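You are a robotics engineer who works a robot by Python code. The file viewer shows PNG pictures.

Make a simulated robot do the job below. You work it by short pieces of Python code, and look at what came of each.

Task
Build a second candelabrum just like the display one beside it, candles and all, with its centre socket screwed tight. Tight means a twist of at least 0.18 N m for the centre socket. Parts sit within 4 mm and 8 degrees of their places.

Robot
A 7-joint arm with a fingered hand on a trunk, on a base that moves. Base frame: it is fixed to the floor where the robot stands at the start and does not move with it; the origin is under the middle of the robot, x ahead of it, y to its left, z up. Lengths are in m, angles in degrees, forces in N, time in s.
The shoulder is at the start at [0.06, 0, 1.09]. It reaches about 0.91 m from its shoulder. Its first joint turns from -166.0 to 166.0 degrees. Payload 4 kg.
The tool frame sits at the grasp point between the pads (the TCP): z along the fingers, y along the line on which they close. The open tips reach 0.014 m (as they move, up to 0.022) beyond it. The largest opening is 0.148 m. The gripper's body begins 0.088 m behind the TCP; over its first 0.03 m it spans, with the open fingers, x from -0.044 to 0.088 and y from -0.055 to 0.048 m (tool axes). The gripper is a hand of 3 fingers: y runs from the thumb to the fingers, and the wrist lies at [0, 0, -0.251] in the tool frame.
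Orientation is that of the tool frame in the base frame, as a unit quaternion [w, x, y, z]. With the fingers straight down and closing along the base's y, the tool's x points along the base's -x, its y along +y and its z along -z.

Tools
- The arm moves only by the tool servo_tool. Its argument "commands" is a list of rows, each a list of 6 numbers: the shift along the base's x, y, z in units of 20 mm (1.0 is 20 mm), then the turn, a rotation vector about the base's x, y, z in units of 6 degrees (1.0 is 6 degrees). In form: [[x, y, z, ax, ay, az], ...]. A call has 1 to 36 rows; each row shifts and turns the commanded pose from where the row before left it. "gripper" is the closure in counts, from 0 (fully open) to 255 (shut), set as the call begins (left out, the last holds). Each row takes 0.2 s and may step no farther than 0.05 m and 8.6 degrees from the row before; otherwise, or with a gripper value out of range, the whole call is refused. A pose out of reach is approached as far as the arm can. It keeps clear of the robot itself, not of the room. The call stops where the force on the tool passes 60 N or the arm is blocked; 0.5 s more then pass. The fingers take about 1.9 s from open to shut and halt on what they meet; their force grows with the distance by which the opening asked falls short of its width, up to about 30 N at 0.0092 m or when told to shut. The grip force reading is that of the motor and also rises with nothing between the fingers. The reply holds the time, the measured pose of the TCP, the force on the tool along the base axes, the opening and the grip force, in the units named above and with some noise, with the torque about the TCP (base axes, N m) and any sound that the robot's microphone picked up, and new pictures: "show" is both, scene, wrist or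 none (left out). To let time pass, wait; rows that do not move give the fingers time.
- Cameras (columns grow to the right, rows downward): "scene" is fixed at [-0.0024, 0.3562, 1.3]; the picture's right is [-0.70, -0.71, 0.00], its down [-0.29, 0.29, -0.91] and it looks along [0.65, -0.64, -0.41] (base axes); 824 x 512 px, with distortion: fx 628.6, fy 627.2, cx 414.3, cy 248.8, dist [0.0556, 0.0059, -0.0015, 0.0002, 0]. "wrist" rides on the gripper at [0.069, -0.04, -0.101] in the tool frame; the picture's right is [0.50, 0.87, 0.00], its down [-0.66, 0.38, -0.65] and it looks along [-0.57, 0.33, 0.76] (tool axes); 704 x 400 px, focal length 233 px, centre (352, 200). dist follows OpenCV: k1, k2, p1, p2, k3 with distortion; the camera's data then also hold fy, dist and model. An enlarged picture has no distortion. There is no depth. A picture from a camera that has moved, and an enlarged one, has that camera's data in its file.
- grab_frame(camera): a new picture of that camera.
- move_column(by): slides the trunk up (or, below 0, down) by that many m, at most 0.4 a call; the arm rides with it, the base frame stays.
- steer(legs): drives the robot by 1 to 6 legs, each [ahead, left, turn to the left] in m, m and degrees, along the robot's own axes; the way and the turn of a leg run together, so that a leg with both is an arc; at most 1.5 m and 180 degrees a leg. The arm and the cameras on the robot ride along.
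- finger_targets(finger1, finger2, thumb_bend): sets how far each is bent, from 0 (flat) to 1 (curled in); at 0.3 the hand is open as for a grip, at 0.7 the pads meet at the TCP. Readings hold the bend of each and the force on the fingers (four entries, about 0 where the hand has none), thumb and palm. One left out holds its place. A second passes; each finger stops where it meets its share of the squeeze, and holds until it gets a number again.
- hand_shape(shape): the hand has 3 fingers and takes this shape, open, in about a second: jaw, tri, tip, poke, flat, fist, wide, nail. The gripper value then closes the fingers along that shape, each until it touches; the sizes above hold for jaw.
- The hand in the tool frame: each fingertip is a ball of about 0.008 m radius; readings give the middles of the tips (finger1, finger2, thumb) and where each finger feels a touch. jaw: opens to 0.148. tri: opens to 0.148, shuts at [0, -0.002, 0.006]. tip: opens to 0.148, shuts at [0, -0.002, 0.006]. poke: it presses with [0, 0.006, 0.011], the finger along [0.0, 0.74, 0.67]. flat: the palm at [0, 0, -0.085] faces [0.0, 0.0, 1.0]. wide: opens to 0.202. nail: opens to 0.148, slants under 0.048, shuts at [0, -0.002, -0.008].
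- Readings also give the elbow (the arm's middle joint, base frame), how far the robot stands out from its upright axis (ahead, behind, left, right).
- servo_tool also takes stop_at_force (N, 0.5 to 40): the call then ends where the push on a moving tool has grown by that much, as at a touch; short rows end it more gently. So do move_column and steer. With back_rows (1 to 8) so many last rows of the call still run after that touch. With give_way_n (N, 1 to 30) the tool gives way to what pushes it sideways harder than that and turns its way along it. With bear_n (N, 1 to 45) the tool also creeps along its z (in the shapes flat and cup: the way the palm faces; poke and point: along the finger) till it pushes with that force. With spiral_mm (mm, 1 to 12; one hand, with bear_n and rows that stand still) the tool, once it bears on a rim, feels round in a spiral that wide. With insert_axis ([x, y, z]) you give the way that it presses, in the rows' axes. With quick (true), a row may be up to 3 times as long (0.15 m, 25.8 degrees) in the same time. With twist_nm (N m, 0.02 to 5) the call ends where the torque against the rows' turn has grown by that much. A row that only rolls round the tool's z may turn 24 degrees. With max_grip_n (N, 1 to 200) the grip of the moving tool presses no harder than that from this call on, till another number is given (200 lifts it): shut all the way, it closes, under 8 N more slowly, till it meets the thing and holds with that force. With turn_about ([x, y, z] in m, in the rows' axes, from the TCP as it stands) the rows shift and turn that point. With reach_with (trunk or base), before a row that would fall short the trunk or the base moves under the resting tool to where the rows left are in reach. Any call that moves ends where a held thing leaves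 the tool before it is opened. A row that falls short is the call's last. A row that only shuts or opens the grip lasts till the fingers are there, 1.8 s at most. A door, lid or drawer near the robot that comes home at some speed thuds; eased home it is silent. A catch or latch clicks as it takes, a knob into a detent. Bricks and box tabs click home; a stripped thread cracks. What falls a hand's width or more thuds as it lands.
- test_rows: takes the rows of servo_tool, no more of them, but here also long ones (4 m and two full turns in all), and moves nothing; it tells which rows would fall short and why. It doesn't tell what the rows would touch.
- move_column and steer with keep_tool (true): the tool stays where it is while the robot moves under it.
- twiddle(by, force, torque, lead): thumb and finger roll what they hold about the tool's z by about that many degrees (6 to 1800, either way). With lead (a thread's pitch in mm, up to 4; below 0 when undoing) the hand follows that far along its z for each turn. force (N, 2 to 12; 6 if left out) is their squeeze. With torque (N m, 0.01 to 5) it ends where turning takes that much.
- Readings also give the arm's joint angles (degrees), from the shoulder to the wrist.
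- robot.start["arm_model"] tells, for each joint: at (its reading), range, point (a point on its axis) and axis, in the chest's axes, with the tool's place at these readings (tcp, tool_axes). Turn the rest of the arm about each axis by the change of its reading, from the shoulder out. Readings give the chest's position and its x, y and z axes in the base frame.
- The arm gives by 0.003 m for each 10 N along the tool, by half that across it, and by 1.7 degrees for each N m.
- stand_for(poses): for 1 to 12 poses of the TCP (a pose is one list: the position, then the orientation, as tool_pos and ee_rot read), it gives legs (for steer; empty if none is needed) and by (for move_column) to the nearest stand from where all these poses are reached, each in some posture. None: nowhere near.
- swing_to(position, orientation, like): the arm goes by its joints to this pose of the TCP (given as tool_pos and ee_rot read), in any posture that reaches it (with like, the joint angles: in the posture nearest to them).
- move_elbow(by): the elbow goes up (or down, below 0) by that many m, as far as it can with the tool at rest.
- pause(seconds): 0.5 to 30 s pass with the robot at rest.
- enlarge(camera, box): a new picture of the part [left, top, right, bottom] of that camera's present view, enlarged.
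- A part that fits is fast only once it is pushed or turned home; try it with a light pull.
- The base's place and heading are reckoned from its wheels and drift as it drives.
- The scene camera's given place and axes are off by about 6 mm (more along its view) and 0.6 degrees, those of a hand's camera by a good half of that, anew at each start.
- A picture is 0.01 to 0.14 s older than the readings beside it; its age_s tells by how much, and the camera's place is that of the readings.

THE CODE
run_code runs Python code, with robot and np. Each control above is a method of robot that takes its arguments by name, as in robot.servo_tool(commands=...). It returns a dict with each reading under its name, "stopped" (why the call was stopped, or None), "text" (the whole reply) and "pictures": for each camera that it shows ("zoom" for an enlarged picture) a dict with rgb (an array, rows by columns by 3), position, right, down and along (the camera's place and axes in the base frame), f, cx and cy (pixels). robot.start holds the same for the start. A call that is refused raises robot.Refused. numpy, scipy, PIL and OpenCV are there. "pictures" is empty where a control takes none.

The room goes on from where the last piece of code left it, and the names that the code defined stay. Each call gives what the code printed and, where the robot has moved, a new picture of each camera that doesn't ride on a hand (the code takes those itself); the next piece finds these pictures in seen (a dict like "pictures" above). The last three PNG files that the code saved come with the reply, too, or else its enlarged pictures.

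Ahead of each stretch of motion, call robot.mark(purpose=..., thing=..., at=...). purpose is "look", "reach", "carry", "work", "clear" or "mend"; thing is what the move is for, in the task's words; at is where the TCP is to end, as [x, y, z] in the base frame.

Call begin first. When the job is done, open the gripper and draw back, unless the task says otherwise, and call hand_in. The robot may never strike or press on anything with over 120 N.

Request:
begin()

```text
The code runs in /workdir/runs/start0.
time_s: 0.0
tool_pos: [0.1843, -0.266, 1.0995]
ee_rot: [0.0, 0.001, 1.0, -0.001]
force: [0.1, -1.1, 0.3]
wrist_torque: [-0.02, -0.02, 0.02]
finger_gap: 0.148
grip_force: 0.2
shape: jaw
bend: [0.3, 0.3, 0.3]
finger forces: [0.1, 0.0, 0.0, 0.0, 0.0, 0.0]
fingertips: [[0.0714, 0.0407, 0.0057], [-0.0715, 0.0411, 0.0061], [-0.0004, -0.0815, 0.006]]
joint angles: [-30.5, -44.3, -61.0, 120.0, -37.8, 86.3, -108.8]
elbow: [-0.1154, -0.1413, 1.3435]
trunk travel left (down, up): [-0.525, 0.065]
robot x, y, heading: [-0.0008, 0.0041, 0.0]
stands out: [0.267, 0.285, 0.31, 0.357]
chest position: [0.0001, 0.0, 1.0902]
chest axes: [[1.0, 0.0, 0.0001], [0.0, 1.0, 0.0], [-0.0001, 0.0, 1.0]]
at 0 s; pictures: scene
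```

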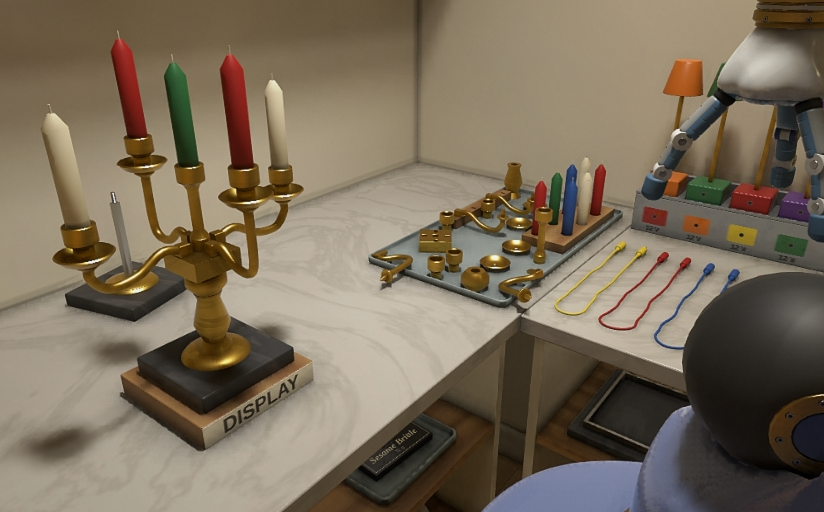

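```python
from PIL import Image
import json
def save(p,name):
    Image.fromarray(np.asarray(p['rgb']).astype(np.uint8)).save(name)
print({k:(v if k!='pictures' else list(v)) for k,v in robot.start.items() if k!='text'})
P0=robot.start['pictures']['scene']
print({k:v for k,v in P0.items() if k!='rgb'})
z=robot.enlarge(camera='scene',box=[360,140,630,320]); 
print(z['text'])
Z1=z['pictures']['zoom']; save(Z1,'z1.png'); print({k:v for k,v in Z1.items() if k!='rgb'}, Z1['rgb'].shape)
z=robot.enlarge(camera='scene',box=[20,130,340,340]); Z2=z['pictures']['zoom']; save(Z2,'z2.png')
w=robot.grab_frame(camera='wrist'); W0=w['pictures']['wrist']; save(W0,'w0.png'); print({k:v for k,v in W0.items() if k!='rgb'})
```

```text
{'stopped': None, 'time_s': 0.0, 'tool_pos': [0.1843, -0.266, 1.0995], 'ee_rot': [0.0, 0.001, 1.0, -0.001], 'force': [0.1, -1.1, 0.3], 'wrist_torque': [-0.02, -0.02, 0.02], 'finger_gap': 0.148, 'grip_force': 0.2, 'shape': 'jaw', 'bend': [0.3, 0.3, 0.3], 'finger forces': [0.1, 0.0, 0.0, 0.0, 0.0, 0.0], 'fingertips': [[0.0714, 0.0407, 0.0057], [-0.0715, 0.0411, 0.0061], [-0.0004, -0.0815, 0.006]], 'joint angles': [-30.5, -44.3, -61.0, 120.0, -37.8, 86.3, -108.8], 'elbow': [-0.1154, -0.1413, 1.3435], 'trunk travel left (down, up)': [-0.525, 0.065], 'robot x, y, heading': [-0.0008, 0.0041, 0.0], 'stands out': [0.267, 0.285, 0.31, 0.357], 'chest position': [0.0001, 0.0, 1.0902], 'chest axes': [[1.0, 0.0, 0.0001], [0.0, 1.0, 0.0], [-0.0001, 0.0, 1.0]], 'pictures': ['scene', 'wrist'], 'arm_model': {'at': [-30.55, -44.33, -60.96, 120.05, -37.75, 86.29, -108.77], 'range': [[-164.0, 164.0], [-84.0, 118.0], [-147.0, 147.0], [2.0, 147.0], [-164.0, 164.0], [-115.0, 115.0], [-172.0, 172.0]], 'point': [[0.0601, 0.0, -0.1617], [0.0601, 0.0, 0.0002], [-0.0007, -0.0358, 0.0724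], [-0.1153, -0.1406, 0.2534], [-0.023, -0.1956, 0.2755], [0.1848, -0.2662, 0.2613], [0.1848, -0.2662, 0.1913]], 'axis': [[-0.0001, 0.0, -1.0], [-0.5083, 0.8612, 0.0], [-0.6017, -0.3551, 0.7154], [0.292, 0.7359, 0.6109], [0.9448, -0.3211, -0.0647], [0.3218, 0.9468, -0.0001], [0.0, -0.0001, -1.0]], 'slides': [False, False, False, False, False, False, False], 'tcp': [0.1848, -0.2662, 0.0106], 'tool_axes': [[-1.0, 0.0, 0.0], [0.0, 1.0, -0.0001], [0.0, -0.0001, -1.0]]}}
{'position': array([-0.0024,  0.3562,  1.3   ]), 'right': array([-0.7003, -0.7139,  0.    ]), 'down': array([-0.2915,  0.2859, -0.9128]), 'along': array([ 0.6517, -0.6392, -0.4083]), 'f': 628.6, 'cx': 414.3, 'cy': 248.8, 'fy': 627.2, 'dist': array([ 0.0556,  0.0059, -0.0015,  0.0002,  0.    ]), 'model': 'radial', 'age_s': 0.041}
2.84 times; it has an f, cx and cy of its own
{'position': array([-0.0024,  0.3562,  1.3   ]), 'right': array([-0.7003, -0.7139,  0.    ]), 'down': array([-0.2915,  0.2859, -0.9128]), 'along': array([ 0.6517, -0.6392, -0.4083]), 'f': 1783.7, 'cx': 185.1, 'cy': 308.5, 'age_s': 0.041} (511, 824, 3)
{'position': array([ 0.1165, -0.3059,  1.2026]), 'right': array([-5.009e-01,  8.655e-01, -1.000e-04]), 'down': array([0.6542, 0.3788, 0.6546]), 'along': array([ 0.5666,  0.3277, -0.756 ]), 'f': 233.1, 'cx': 352.0, 'cy': 200.0, 'age_s': 0.027}
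at 0 s; pictures: z1.png, z2.png, w0.png
```

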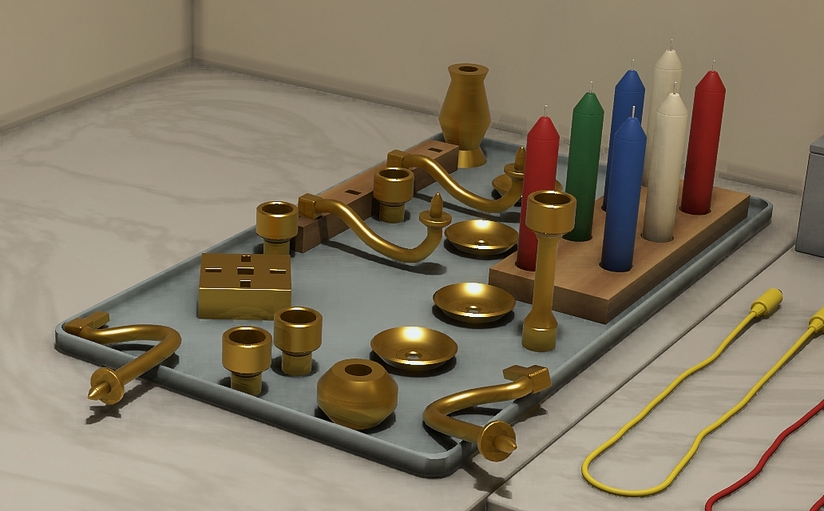

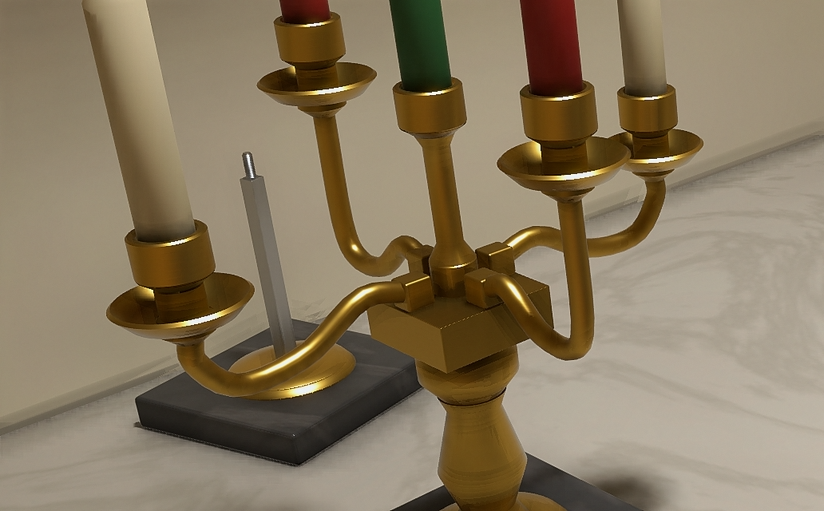

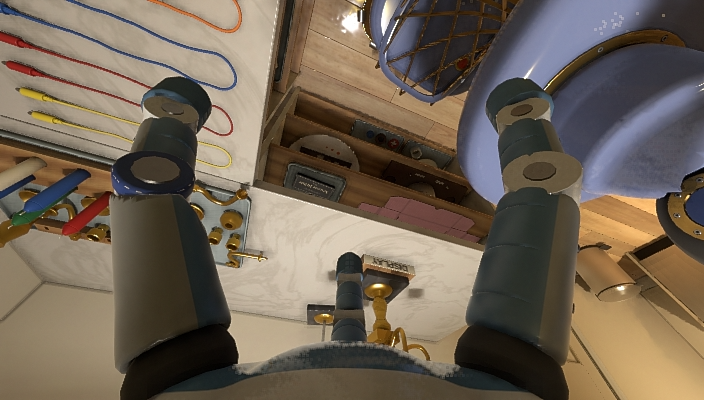

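```python
def zoom(box,name,cam='scene'):
    z=robot.enlarge(camera=cam,box=box)['pictures']['zoom']; save(z,name); return z
Za=zoom([365,220,485,305],'za.png')
Zb=zoom([445,225,575,310],'zb.png')
Zc=zoom([425,155,555,245],'zc.png')
```

```text
at 0 s; pictures: za.png, zb.png, zc.png
```

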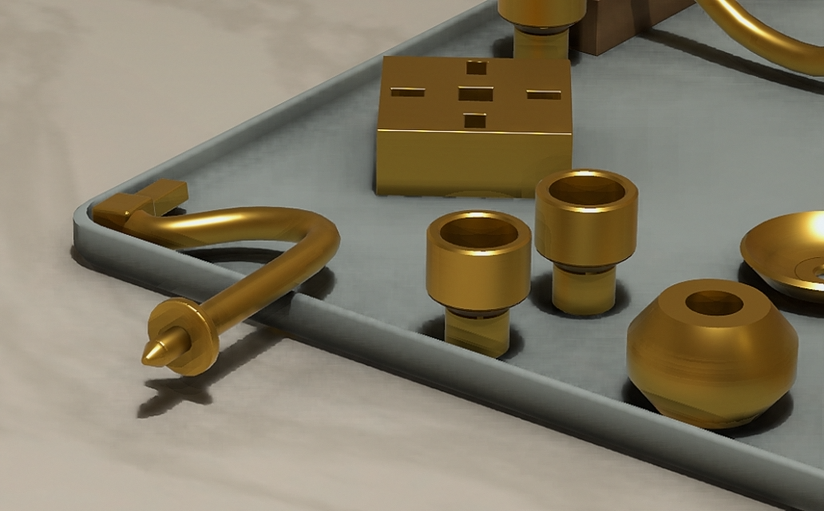

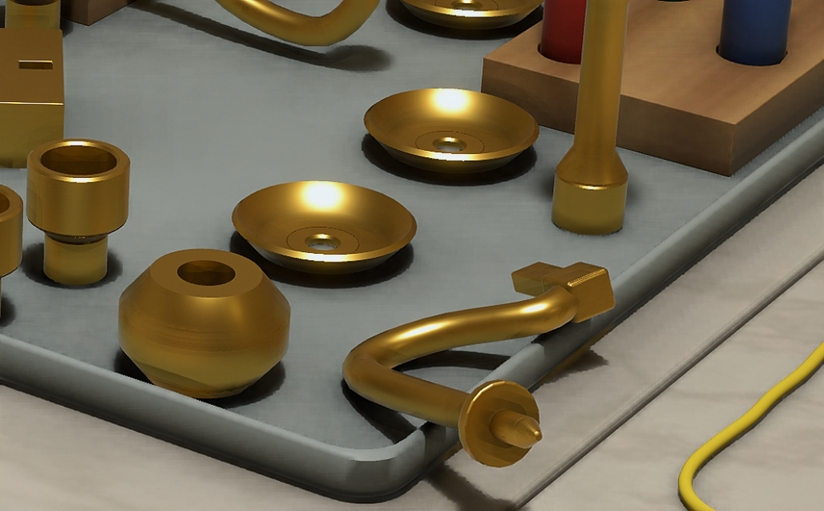

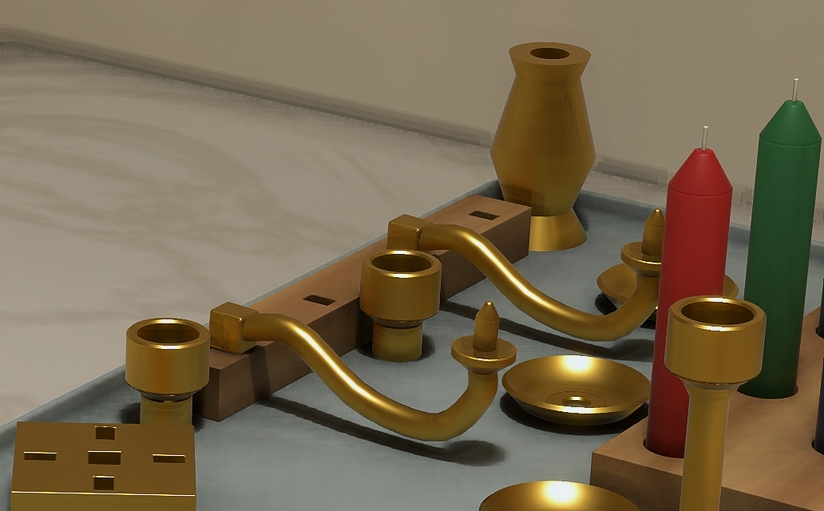

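```python
Zd=zoom([140,215,270,300],'zd.png')
Ze=zoom([110,260,330,400],'ze.png')
Zf=zoom([30,180,240,325],'zf.png')
```

```text
at 0 s; pictures: zd.png, ze.png, zf.png
```

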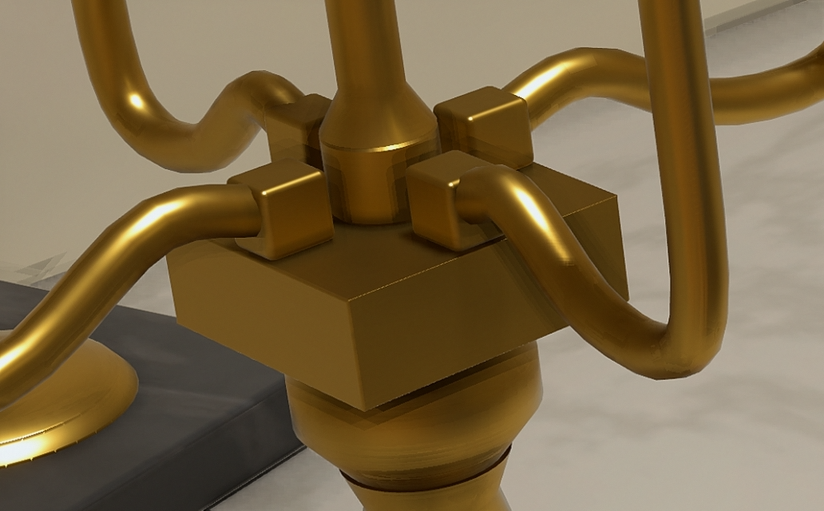

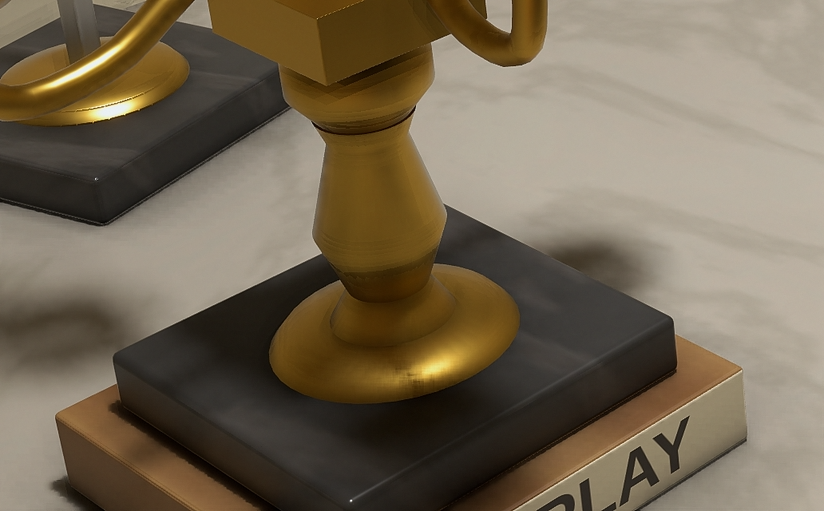

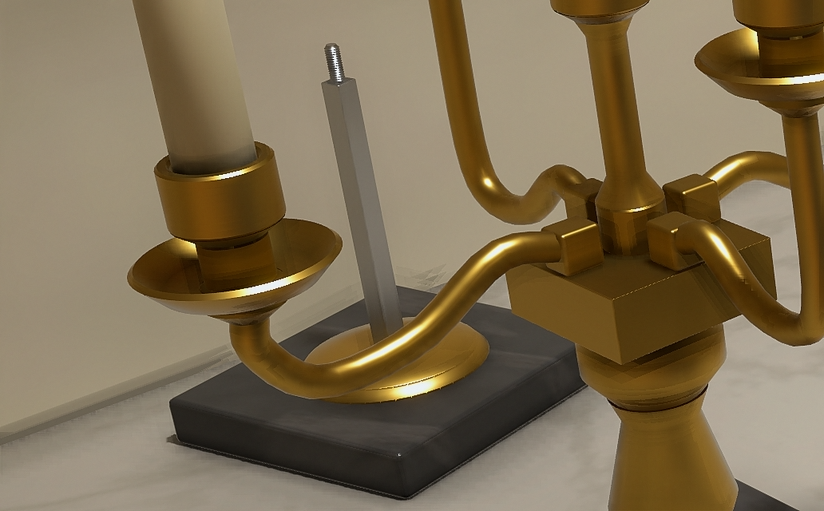

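```python
import time, cv2
from scipy.spatial.transform import Rotation as Rot
from scipy.optimize import least_squares
np.set_printoptions(precision=4,suppress=True,linewidth=160)
def camR(p): return np.array([p['right'],p['down'],p['along']],float)
def ray(p,u,v):
    fy=p.get('fy',p['f'])
    if 'dist' in p and p['dist'] is not None and np.any(p['dist']):
        K=np.array([[p['f'],0,p['cx']],[0,fy,p['cy']],[0,0,1.]])
        x,y=cv2.undistortPoints(np.array([[[u,v]]],float),K,np.array(p['dist'],float))[0,0]
    else: x,y=(u-p['cx'])/p['f'],(v-p['cy'])/fy
    d=camR(p).T@np.array([x,y,1.]); return np.array(p['position'],float),d/np.linalg.norm(d)
def proj(p,X):
    X=np.atleast_2d(np.array(X,float)); c=(X-np.array(p['position']))@camR(p).T
    x=c[:,0]/c[:,2]; y=c[:,1]/c[:,2]; fy=p.get('fy',p['f'])
    if 'dist' in p and p['dist'] is not None and np.any(p['dist']):
        k1,k2,p1,p2,k3=p['dist']; r2=x*x+y*y; s=1+k1*r2+k2*r2**2+k3*r2**3
        x,y=x*s+2*p1*x*y+p2*(r2+2*x*x), y*s+p1*(r2+2*y*y)+2*p2*x*y
    return np.stack([p['cx']+p['f']*x,p['cy']+fy*y],1)
def onz(p,u,v,z):
    o,d=ray(p,u,v); return o+d*(z-o[2])/d[2]
def tri(obs):
    A=np.zeros((3,3));b=np.zeros(3);rs=[]
    for p,u,v in obs:
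        o,d=ray(p,u,v); M=np.eye(3)-np.outer(d,d); A+=M;b+=M@o; rs.append((o,M))
    X=np.linalg.solve(A,b); return X,[round(float(np.linalg.norm(M@(X-o))),4) for o,M in rs]
Wa=zoom([170,165,290,285],'wa.png','wrist')
Wb=zoom([290,240,440,370],'wb.png','wrist')
Wc=zoom([0,140,130,260],'wc.png','wrist')
for p in (Wa,Wb,Wc): print({k:v for k,v in p.items() if k!='rgb'},p['rgb'].shape)
```

```text
{'position': array([ 0.1165, -0.3059,  1.2026]), 'right': array([-0.5009,  0.8655, -0.0001]), 'down': array([0.6542, 0.3788, 0.6546]), 'along': array([ 0.5666,  0.3277, -0.756 ]), 'f': 777.0, 'cx': 758.7, 'cy': 116.7, 'age_s': 0.027} (400, 704, 3)
{'position': array([ 0.1165, -0.3059,  1.2026]), 'right': array([-0.5009,  0.8655, -0.0001]), 'down': array([0.6542, 0.3788, 0.6546]), 'along': array([ 0.5666,  0.3277, -0.756 ]), 'f': 717.2, 'cx': 312.0, 'cy': -123.1, 'age_s': 0.027} (400, 704, 3)
{'position': array([ 0.1165, -0.3059,  1.2026]), 'right': array([-0.5009,  0.8655, -0.0001]), 'down': array([0.6542, 0.3788, 0.6546]), 'along': array([ 0.5666,  0.3277, -0.756 ]), 'f': 777.0, 'cx': 1173.3, 'cy': 200.0, 'age_s': 0.027} (400, 704, 3)
at 0 s; pictures: wa.png, wb.png, wc.png
```

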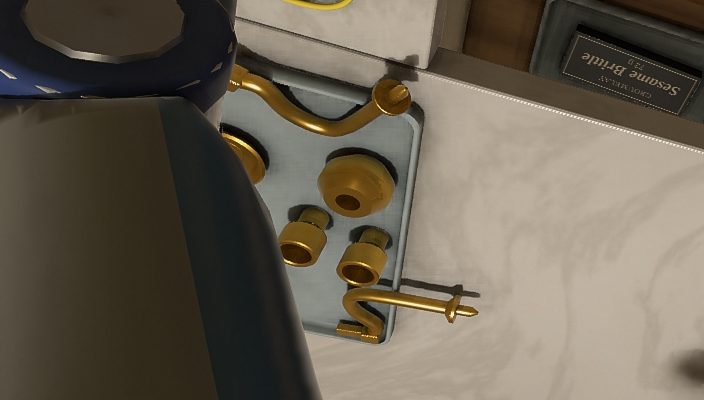

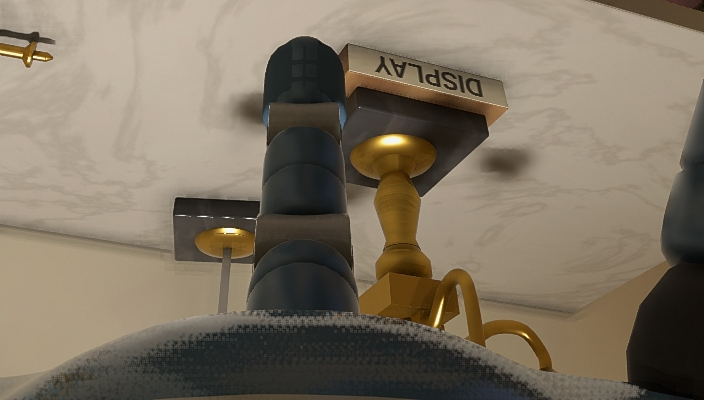

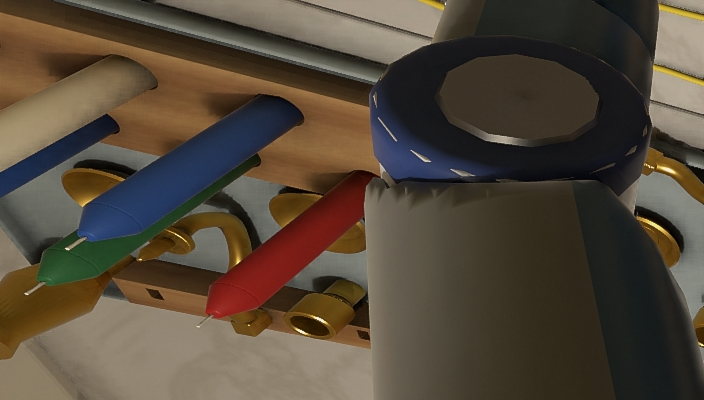

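```python
for n,o in dict(ball=[(Za,714,302),(Wa,348,202)],sA=[(Za,479,230),(Wa,356,273)],sB=[(Za,587,188),(Wa,295,254)],tipL=[(Za,143,360),(Wa,479,313)],tipR=[(Zb,541,435),(Wa,405,91)],
  red=[(Zc,706,126),(Wc,197,327)],green=[(Zc,796,79),(Wc,25,294)],dispb=[(Ze,747,440),(Wb,347,43)],dispt=[(Ze,744,371),(Wb,350,70)],
  sC=[(Zc,401,263),(Wc,310,325)],slot4=[(Zc,484,215),(Wc,155,294)],rodbase=[(Zf,386,338),(Wb,228,248)],b2=[(Zf,400,455),(Wb,0,0)]).items():
    print(n,*tri(o))
Zg=zoom([20,20,200,200],'zg.png'); Zh=zoom([160,30,340,230],'zh.png'); Zi=zoom([520,145,630,255],'zi.png')
```

```text
ball [ 0.5776 -0.3509  0.8545] [0.0009, 0.0009]
sA [ 0.6453 -0.3306  0.8595] [0.0013, 0.0013]
sB [ 0.6422 -0.3712  0.8607] [0.001, 0.001]
tipL [ 0.6799 -0.237   0.8397] [0.0016, 0.0016]
tipR [ 0.4619 -0.3411  0.8548] [0.0003, 0.0003]
red [ 0.6161 -0.5735  0.9536] [0.0002, 0.0002]
green [ 0.6261 -0.6389  0.9534] [0.0004, 0.0004]
dispb [ 0.5578 -0.0154  0.82  ] [0.0015, 0.0015]
dispt [ 0.5557 -0.015   0.8494] [0.0018, 0.0018]
sC [ 0.7638 -0.6078  0.8602] [0.0004, 0.0004]
slot4 [ 0.8032 -0.7071  0.8455] [0.0003, 0.0003]
rodbase [0.9393 0.0535 0.8521] [0.0053, 0.0053]
b2 [ 1.564  -0.2221  0.323 ] [0.1422, 0.1422]
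at 0 s; pictures: zg.png, zh.png, zi.png
```

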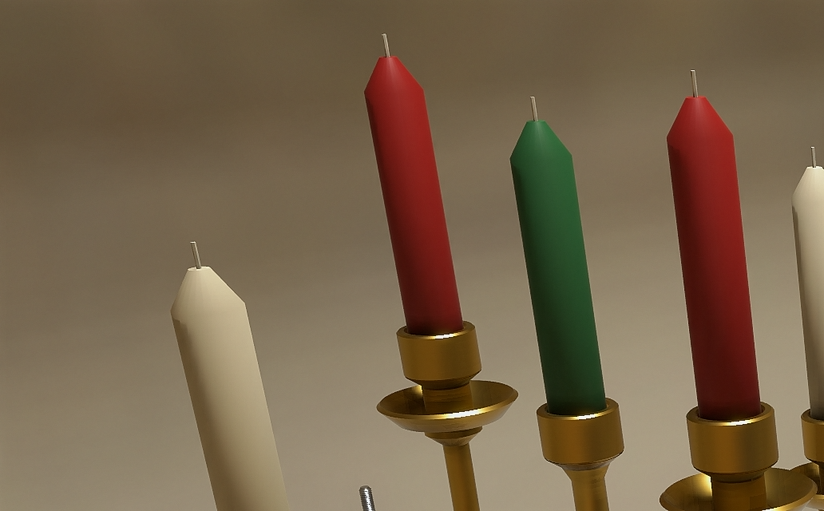

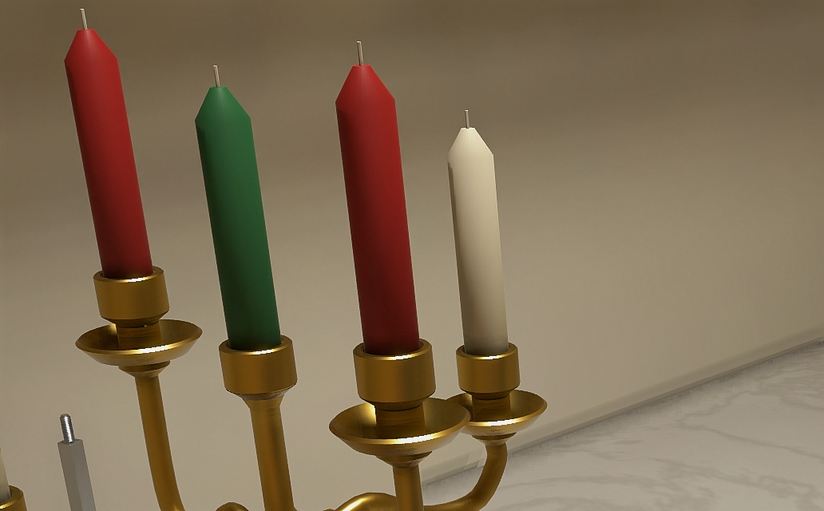

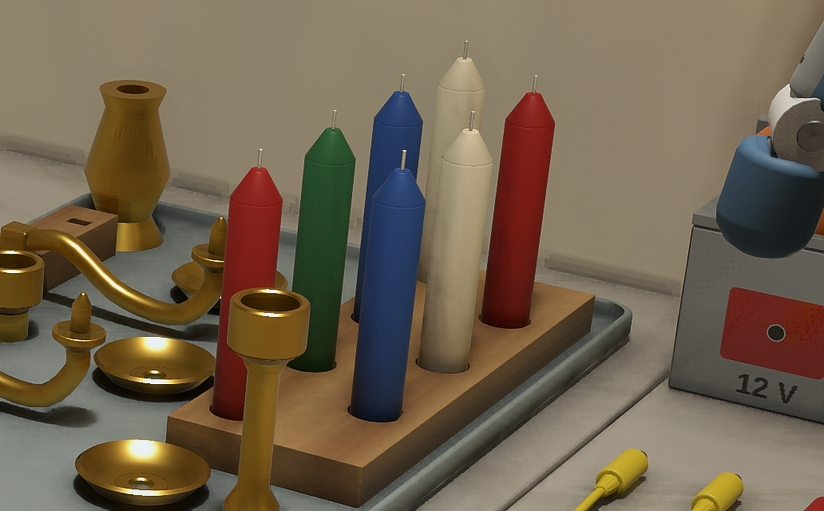

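```python
def ortho(p,z,x0,x1,y0,y1,res=0.001,grid=0.1):
    xs=np.arange(x1,x0,-res); ys=np.arange(y1,y0,-res)
    YY,XX=np.meshgrid(ys,xs)
    P=np.stack([XX.ravel(),YY.ravel(),np.full(XX.size,z)],1)
    uv=proj(p,P).astype(np.float32)
    dep=(P-np.array(p['position']))@np.array(p['along']); uv[dep<0.01]=-10
    im=cv2.remap(np.ascontiguousarray(p['rgb']).astype(np.uint8),uv[:,0].reshape(XX.shape),uv[:,1].reshape(XX.shape),cv2.INTER_CUBIC)
    if grid:
        for x in np.arange(np.ceil(x0/grid)*grid,x1,grid):
            r=int(round((x1-x)/res)); cv2.line(im,(0,r),(im.shape[1],r),(255,0,0),1); cv2.putText(im,'x%.3f'%x,(2,r-2),0,0.4,(255,255,0),1)
        for y in np.arange(np.ceil(y0/grid)*grid,y1,grid):
            c=int(round((y1-y)/res)); cv2.line(im,(c,0),(c,im.shape[0]),(255,0,0),1); cv2.putText(im,'y%.3f'%y,(c+2,12),0,0.4,(255,255,0),1)
    return im
Image.fromarray(ortho(P0,0.82,0.1,1.25,-1.0,0.4,0.00125)).save('o1.png')
Image.fromarray(ortho(W0,0.82,-0.3,1.25,-1.0,0.6,0.0015)).save('o2.png')
print('own base bottom', onz(Zf,405,499,0.82), onz(Zf,176,442,0.82))
print('own base top', onz(Zf,400,455,0.84), onz(Zf,170,400,0.84),onz(Zf,400,287,0.84))
print('disp', onz(Ze,351,501,0.87),onz(Ze,114,355,0.87),onz(Ze,674,318,0.87))
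print('counter',onz(P0,521,315,0.82),onz(P0,290,511,0.82),onz(P0,680,375,0.82),onz(P0,418,160,0.82))
```

```text
own base bottom [0.863 0.084 0.82 ] [0.9823 0.1358 0.82  ]
own base top [0.864 0.082 0.84 ] [0.9829 0.1339 0.84  ] [1.0279 0.0143 0.84  ]
disp [0.5598 0.1256 0.87  ] [0.6865 0.1442 0.87  ] [ 0.5753 -0.0009  0.87  ]
counter [ 0.4755 -0.3383  0.82  ] [0.4055 0.1235 0.82  ] [ 0.2425 -0.36    0.82  ] [ 1.1814 -0.819   0.82  ]
at 0 s; pictures: o1.png, o2.png
```

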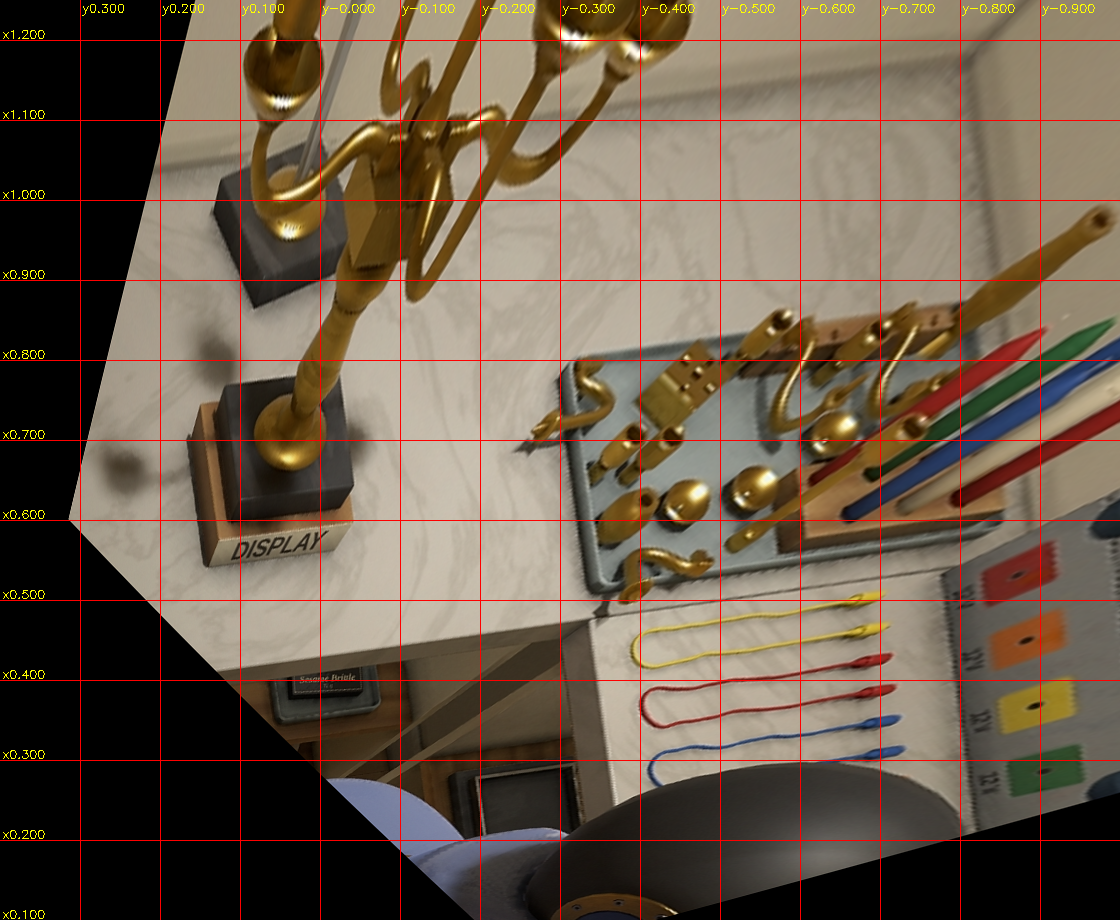

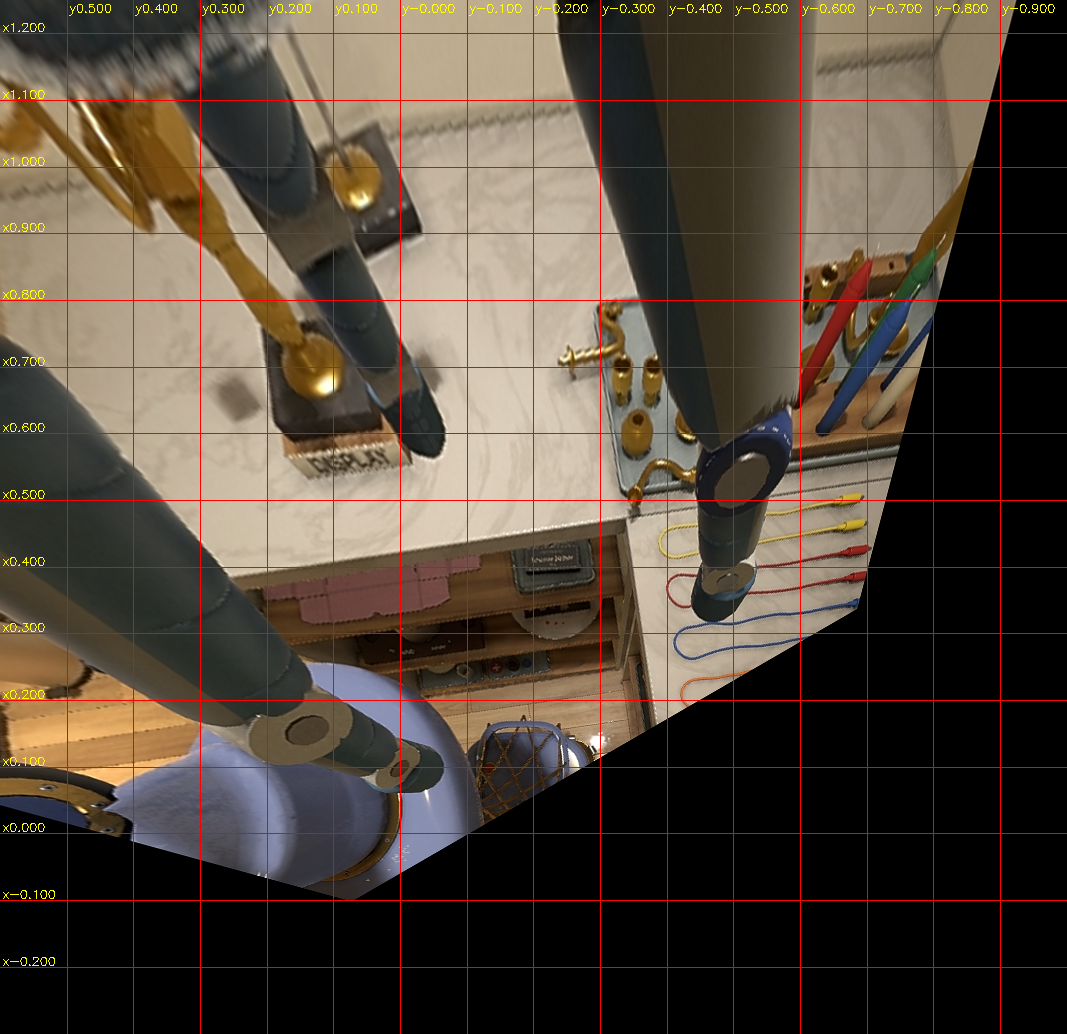

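```python
Wd=zoom([230,0,530,240],'wd.png','wrist')
We=zoom([430,0,704,330],'we.png','wrist')
Zj=zoom([320,300,720,512],'zj.png')
def q_of(R): 
    x,y,z,w=Rot.from_matrix(R).as_quat(); return [w,x,y,z]
def R_of(q): return Rot.from_quat([q[1],q[2],q[3],q[0]]).as_matrix()
for name,p in dict(rod=[0.945,0.05,1.0],vase=[0.81,-0.76,0.88],hub=[0.74,-0.43,0.85],cand=[0.57,-0.74,0.92]).items():
    r=robot.stand_for(poses=[p+[0,0,1,0]]); print(name,{k:v for k,v in r.items() if k!='pictures'})
```

```text
rod {'stopped': None, 'text': 'legs: None\nby: None', 'legs': None, 'by': None}
vase {'stopped': None, 'text': 'legs: None\nby: None', 'legs': None, 'by': None}
hub {'stopped': None, 'text': 'legs: [[0.225, -0.15, 0.0], [0.0, 0.0, 15.0]]\nby: 0.0', 'legs': [[0.225, -0.15, 0.0], [0.0, 0.0, 15.0]], 'by': 0.0}
cand {'stopped': None, 'text': 'legs: None\nby: None', 'legs': None, 'by': None}
at 0 s; pictures: scene, wd.png, we.png, zj.png
```

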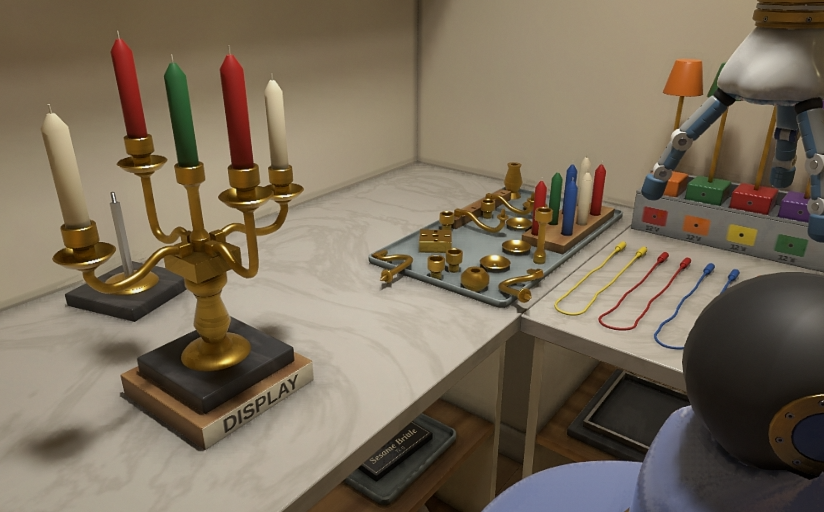

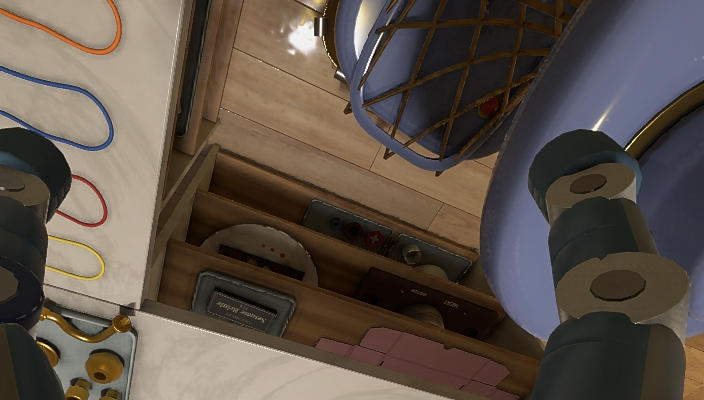

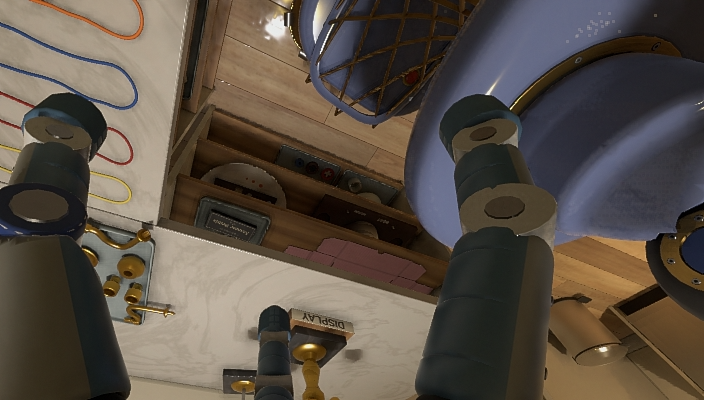

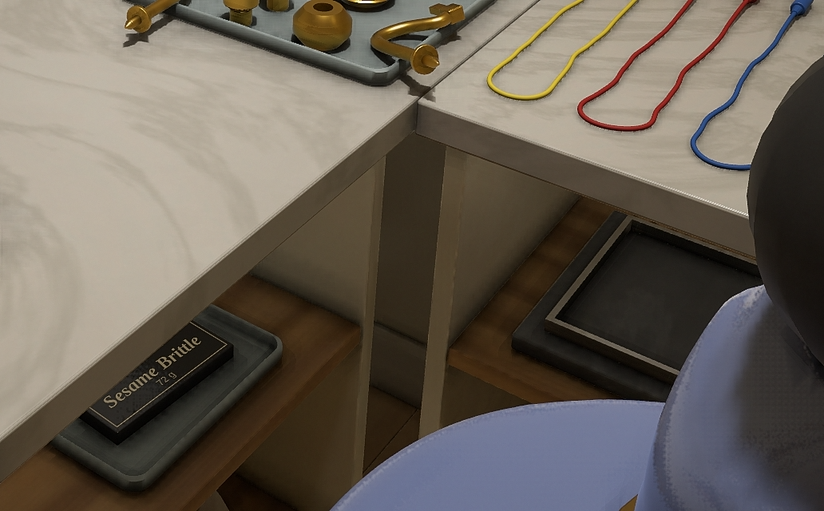

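```python
Image.fromarray(ortho(W0,0.0,-0.5,0.9,-0.8,0.8,0.0016)).save('o3.png')
Wf=zoom([330,0,510,120],'wf.png','wrist')
Zk=zoom([630,0,824,215],'zk.png')
```

```text
at 0 s; pictures: o3.png, wf.png, zk.png
```

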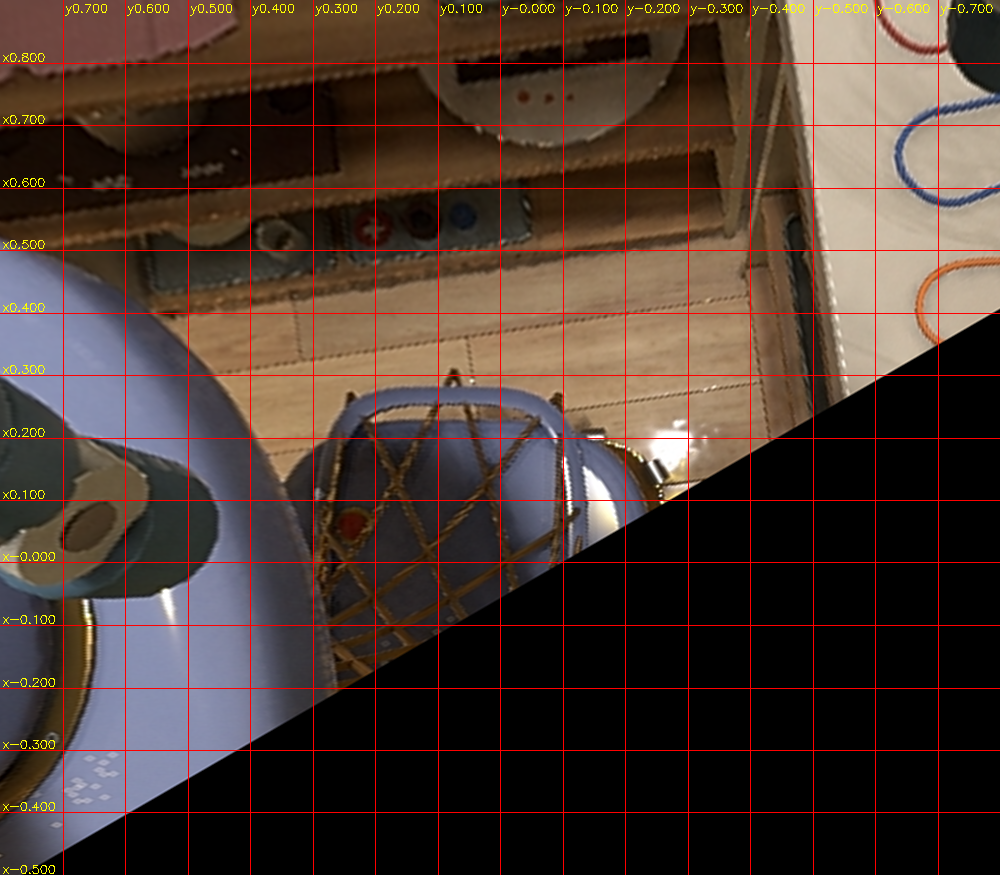

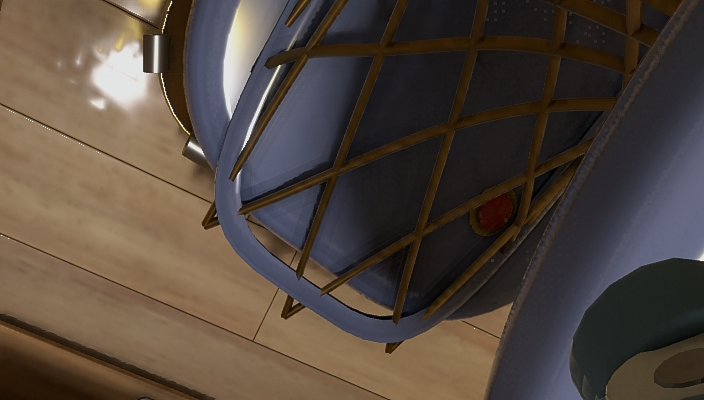

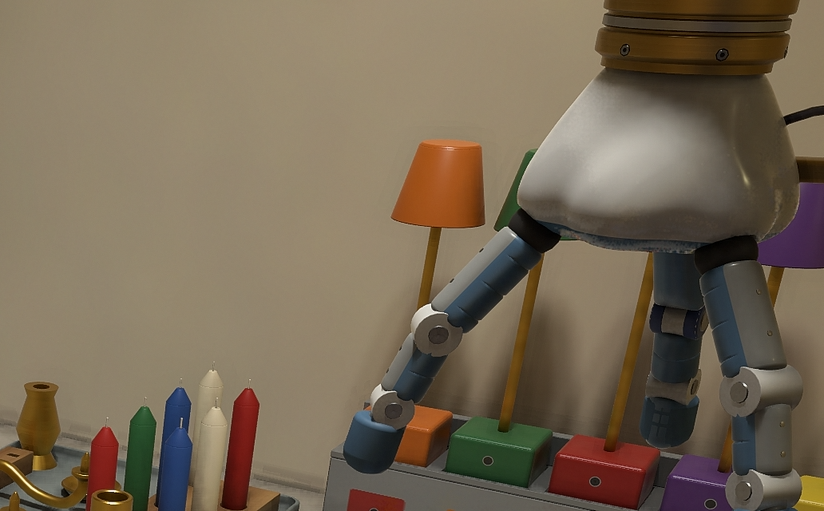

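```python
def onaxis(p,u,v,xy):
    o,d=ray(p,u,v); t=np.dot(np.array(xy)-o[:2],d[:2])/np.dot(d[:2],d[:2]); X=o+t*d
    return X, float(np.cross(d[:2]/np.linalg.norm(d[:2]),X[:2]-np.array(xy)))
DC=np.array([0.6309,0.0717])
for n,o in dict(wick=(Zg,533,97),ctop=(Zh,216,88),socktop=(Zh,255,345),hubtop=(Zd,385,208),footc=(Ze,394,335)).items(): print(n,onaxis(*o,DC))
def pair(a,b,C=DC):
    def f(x):
        L,yaw,z=x; e=np.array([np.cos(yaw),np.sin(yaw)])
        return np.r_[proj(a[0],[*(C+L*e),z])[0]-a[1:],proj(b[0],[*(C-L*e),z])[0]-b[1:]]
    r=least_squares(f,[0.1,0.5,1.1]); return round(r.x[0],4),round(np.degrees(r.x[1]),1),round(r.x[2],4),r.fun.round(1)
print('high wick',pair((Zg,384,34),(Zg,693,70)))
print('low wick',pair((Zg,193,242),(Zg,813,147)))
print('high sock',pair((Zh,128,274),(Zh,392,349)))
print('low sock',pair((Zf,214,159),(Zh,487,350)))
print('high pan',pair((Zh,139,338),(Zh,399,420)))
print('low pan',pair((Zf,235,259),(Zh,496,408)))
print('hub corners',pair((Zd,617,195),(Zd,166,255)), pair((Zd,628,300),(Zd,177,322)))
for z in (0.99,1.0,1.01): print(onz(Zd,350,300,z),onz(Zd,617,195,z))
C0=np.array([0.4755,-0.338]); a0=np.radians(8.3); U0=np.array([np.cos(a0),np.sin(a0)]); V0=np.array([-U0[1],U0[0]])
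def uv0(X): return np.array([(X[:2]-C0)@U0,(X[:2]-C0)@V0]).round(3)
for n,o in dict(vasebot=(Zc,553,238,0.823),hub=(Za,476,94,0.845),sD=(Zc,168,332,0.860),blk1=(Zc,230,310,0.859),blk2=(Zc,408,222,0.859),pan1=(Zb,324,218,0.832),pan2=(Zb,451,124,0.832),pan3=(Zc,577,383,0.832),pan4=(Zc,668,281,0.832),cs=(Zb,589,220,0.823),
   c_red1=(Zi,261,149,0.9535),c_green=(Zi,335,110,0.9535),c_blue1=(Zi,403,74,0.9535),c_cream1=(Zi,466,41,0.9535),c_blue2=(Zi,404,150,0.9535),c_cream2=(Zi,472,111,0.9535),c_red2=(Zi,535,75,0.9535)).items():
    X=onz(*o); print(n,X,uv0(X))
Xv=onz(Zc,553,238,0.823); print('vase top',onaxis(Zc,550,54,Xv[:2]))
Xc=onz(Zb,589,220,0.823); print('cs top',onaxis(Zc,716,312,Xc[:2]))
print('rod',onaxis(Zf,332,44,(0.9454,0.049)),onaxis(Zf,339,82,(0.9454,0.049)),onaxis(Zf,386,333,(0.9454,0.049)), uv0(np.array([0.9454,0.049])),uv0(DC))
```

```text
wick (array([0.6303, 0.0705, 1.2185]), -0.001341271974223303)
ctop (array([0.6308, 0.0714, 1.2101]), -0.000277036076936708)
socktop (array([0.6307, 0.0713, 1.1062]), -0.00040588596807525546)
hubtop (array([0.6311, 0.0722, 1.0076]), 0.0005910592994589476)
footc (array([0.6313, 0.0726, 0.8708]), 0.0010335776446380748)
high wick (np.float64(0.0984), np.float64(5.4), np.float64(1.2341), array([-2.6, -1.5, -2.2,  1.9]))
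low wick (np.float64(0.1199), np.float64(95.8), np.float64(1.1872), array([-1. , -0.7, -1.3,  1.3]))
high sock (np.float64(0.0935), np.float64(7.2), np.float64(1.1217), array([-1.2, -0.1, -1.1,  0.4]))
low sock (np.float64(0.121), np.float64(96.7), np.float64(1.0754), array([-0.5, -0.1, -0.8,  0.5]))
high pan (np.float64(0.0919), np.float64(7.7), np.float64(1.0927), array([-0.7, -0.1, -0.6,  0.2]))
low pan (np.float64(0.1216), np.float64(96.4), np.float64(1.0458), array([-1.5, -0.4, -2.7,  1.5]))
hub corners (np.float64(-0.0408), np.float64(64.8), np.float64(1.004), array([-4.8,  1.4, -4.6,  0.1])) (np.float64(-0.0419), np.float64(52.2), np.float64(0.986), array([-0.3,  0.1, -0.3,  0. ]))
[0.6344 0.0803 0.99  ] [0.6426 0.0186 0.99  ]
[0.6139 0.0892 1.    ] [0.6218 0.0295 1.    ]
[0.5933 0.0981 1.01  ] [0.601  0.0404 1.01  ]
vasebot [ 0.8055 -0.7566  0.823 ] [ 0.266 -0.462]
hub [ 0.7387 -0.4264  0.845 ] [ 0.248 -0.125]
sD [ 0.7763 -0.4969  0.86  ] [ 0.275 -0.201]
blk1 [ 0.7775 -0.5303  0.859 ] [ 0.271 -0.234]
blk2 [ 0.7937 -0.6482  0.859 ] [ 0.27  -0.353]
pan1 [ 0.6077 -0.4396  0.832 ] [ 0.116 -0.12 ]
pan2 [ 0.6232 -0.5205  0.832 ] [ 0.12  -0.202]
pan3 [ 0.6898 -0.6175  0.832 ] [ 0.172 -0.308]
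pan4 [ 0.7294 -0.7273  0.832 ] [ 0.195 -0.422]
cs [ 0.5636 -0.5098  0.823 ] [ 0.062 -0.183]
c_red1 [ 0.6158 -0.5732  0.9535] [ 0.105 -0.253]
c_green [ 0.6252 -0.6379  0.9535] [ 0.105 -0.318]
c_blue1 [ 0.6346 -0.7025  0.9535] [ 0.105 -0.384]
c_cream1 [ 0.6437 -0.7666  0.9535] [ 0.105 -0.448]
c_blue2 [ 0.5761 -0.6118  0.9535] [ 0.06  -0.285]
c_cream2 [ 0.5855 -0.6763  0.9535] [ 0.06  -0.351]
c_red2 [ 0.5948 -0.7409  0.9535] [ 0.06  -0.416]
vase top (array([ 0.8104, -0.753 ,  0.8991]), 0.006076540010935126)
cs top (array([ 0.5642, -0.5095,  0.9209]), 0.0006613196026111759)
rod (array([0.9455, 0.0494, 0.993 ]), 0.00046942266623530243) (array([0.9456, 0.0497, 0.976 ]), 0.0007515885837959171) (array([0.9461, 0.0513, 0.857 ]), 0.002418328417971487) [0.521 0.315] [0.213 0.383]
at 0 s; pictures: none, as the robot has not moved
```

```python
Wg=zoom([240,60,340,200],'wg.png','wrist')
Wh=zoom([345,0,445,60],'wh.png','wrist')
Zl=zoom([460,300,600,500],'zl.png')
for p in (Wg,Wh,Zl): print({k:v for k,v in p.items() if k in('f','cx','cy')})
t=robot.test_rows(commands=[[5,3,2,0,0,0]]); print(t)
```

```text
{'f': 666.0, 'cx': 529.1, 'cy': 400.0}
{'f': 1554.0, 'cx': 65.3, 'cy': 1333.3}
{'f': 1616.5, 'cx': 116.2, 'cy': -131.7}
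{'stopped': None, 'text': 'every row is in reach\nfingertips at the last pose, as now bent (base frame): [[0.214, -0.165, 1.134], [0.356, -0.165, 1.134], [0.285, -0.288, 1.134]]', 'every row is in reach': '', 'fingertips at the last pose, as now bent (base frame)': [[0.214, -0.165, 1.134], [0.356, -0.165, 1.134], [0.285, -0.288, 1.134]], 'pictures': {}}
at 0 s; pictures: scene, wg.png, wh.png, zl.png
```

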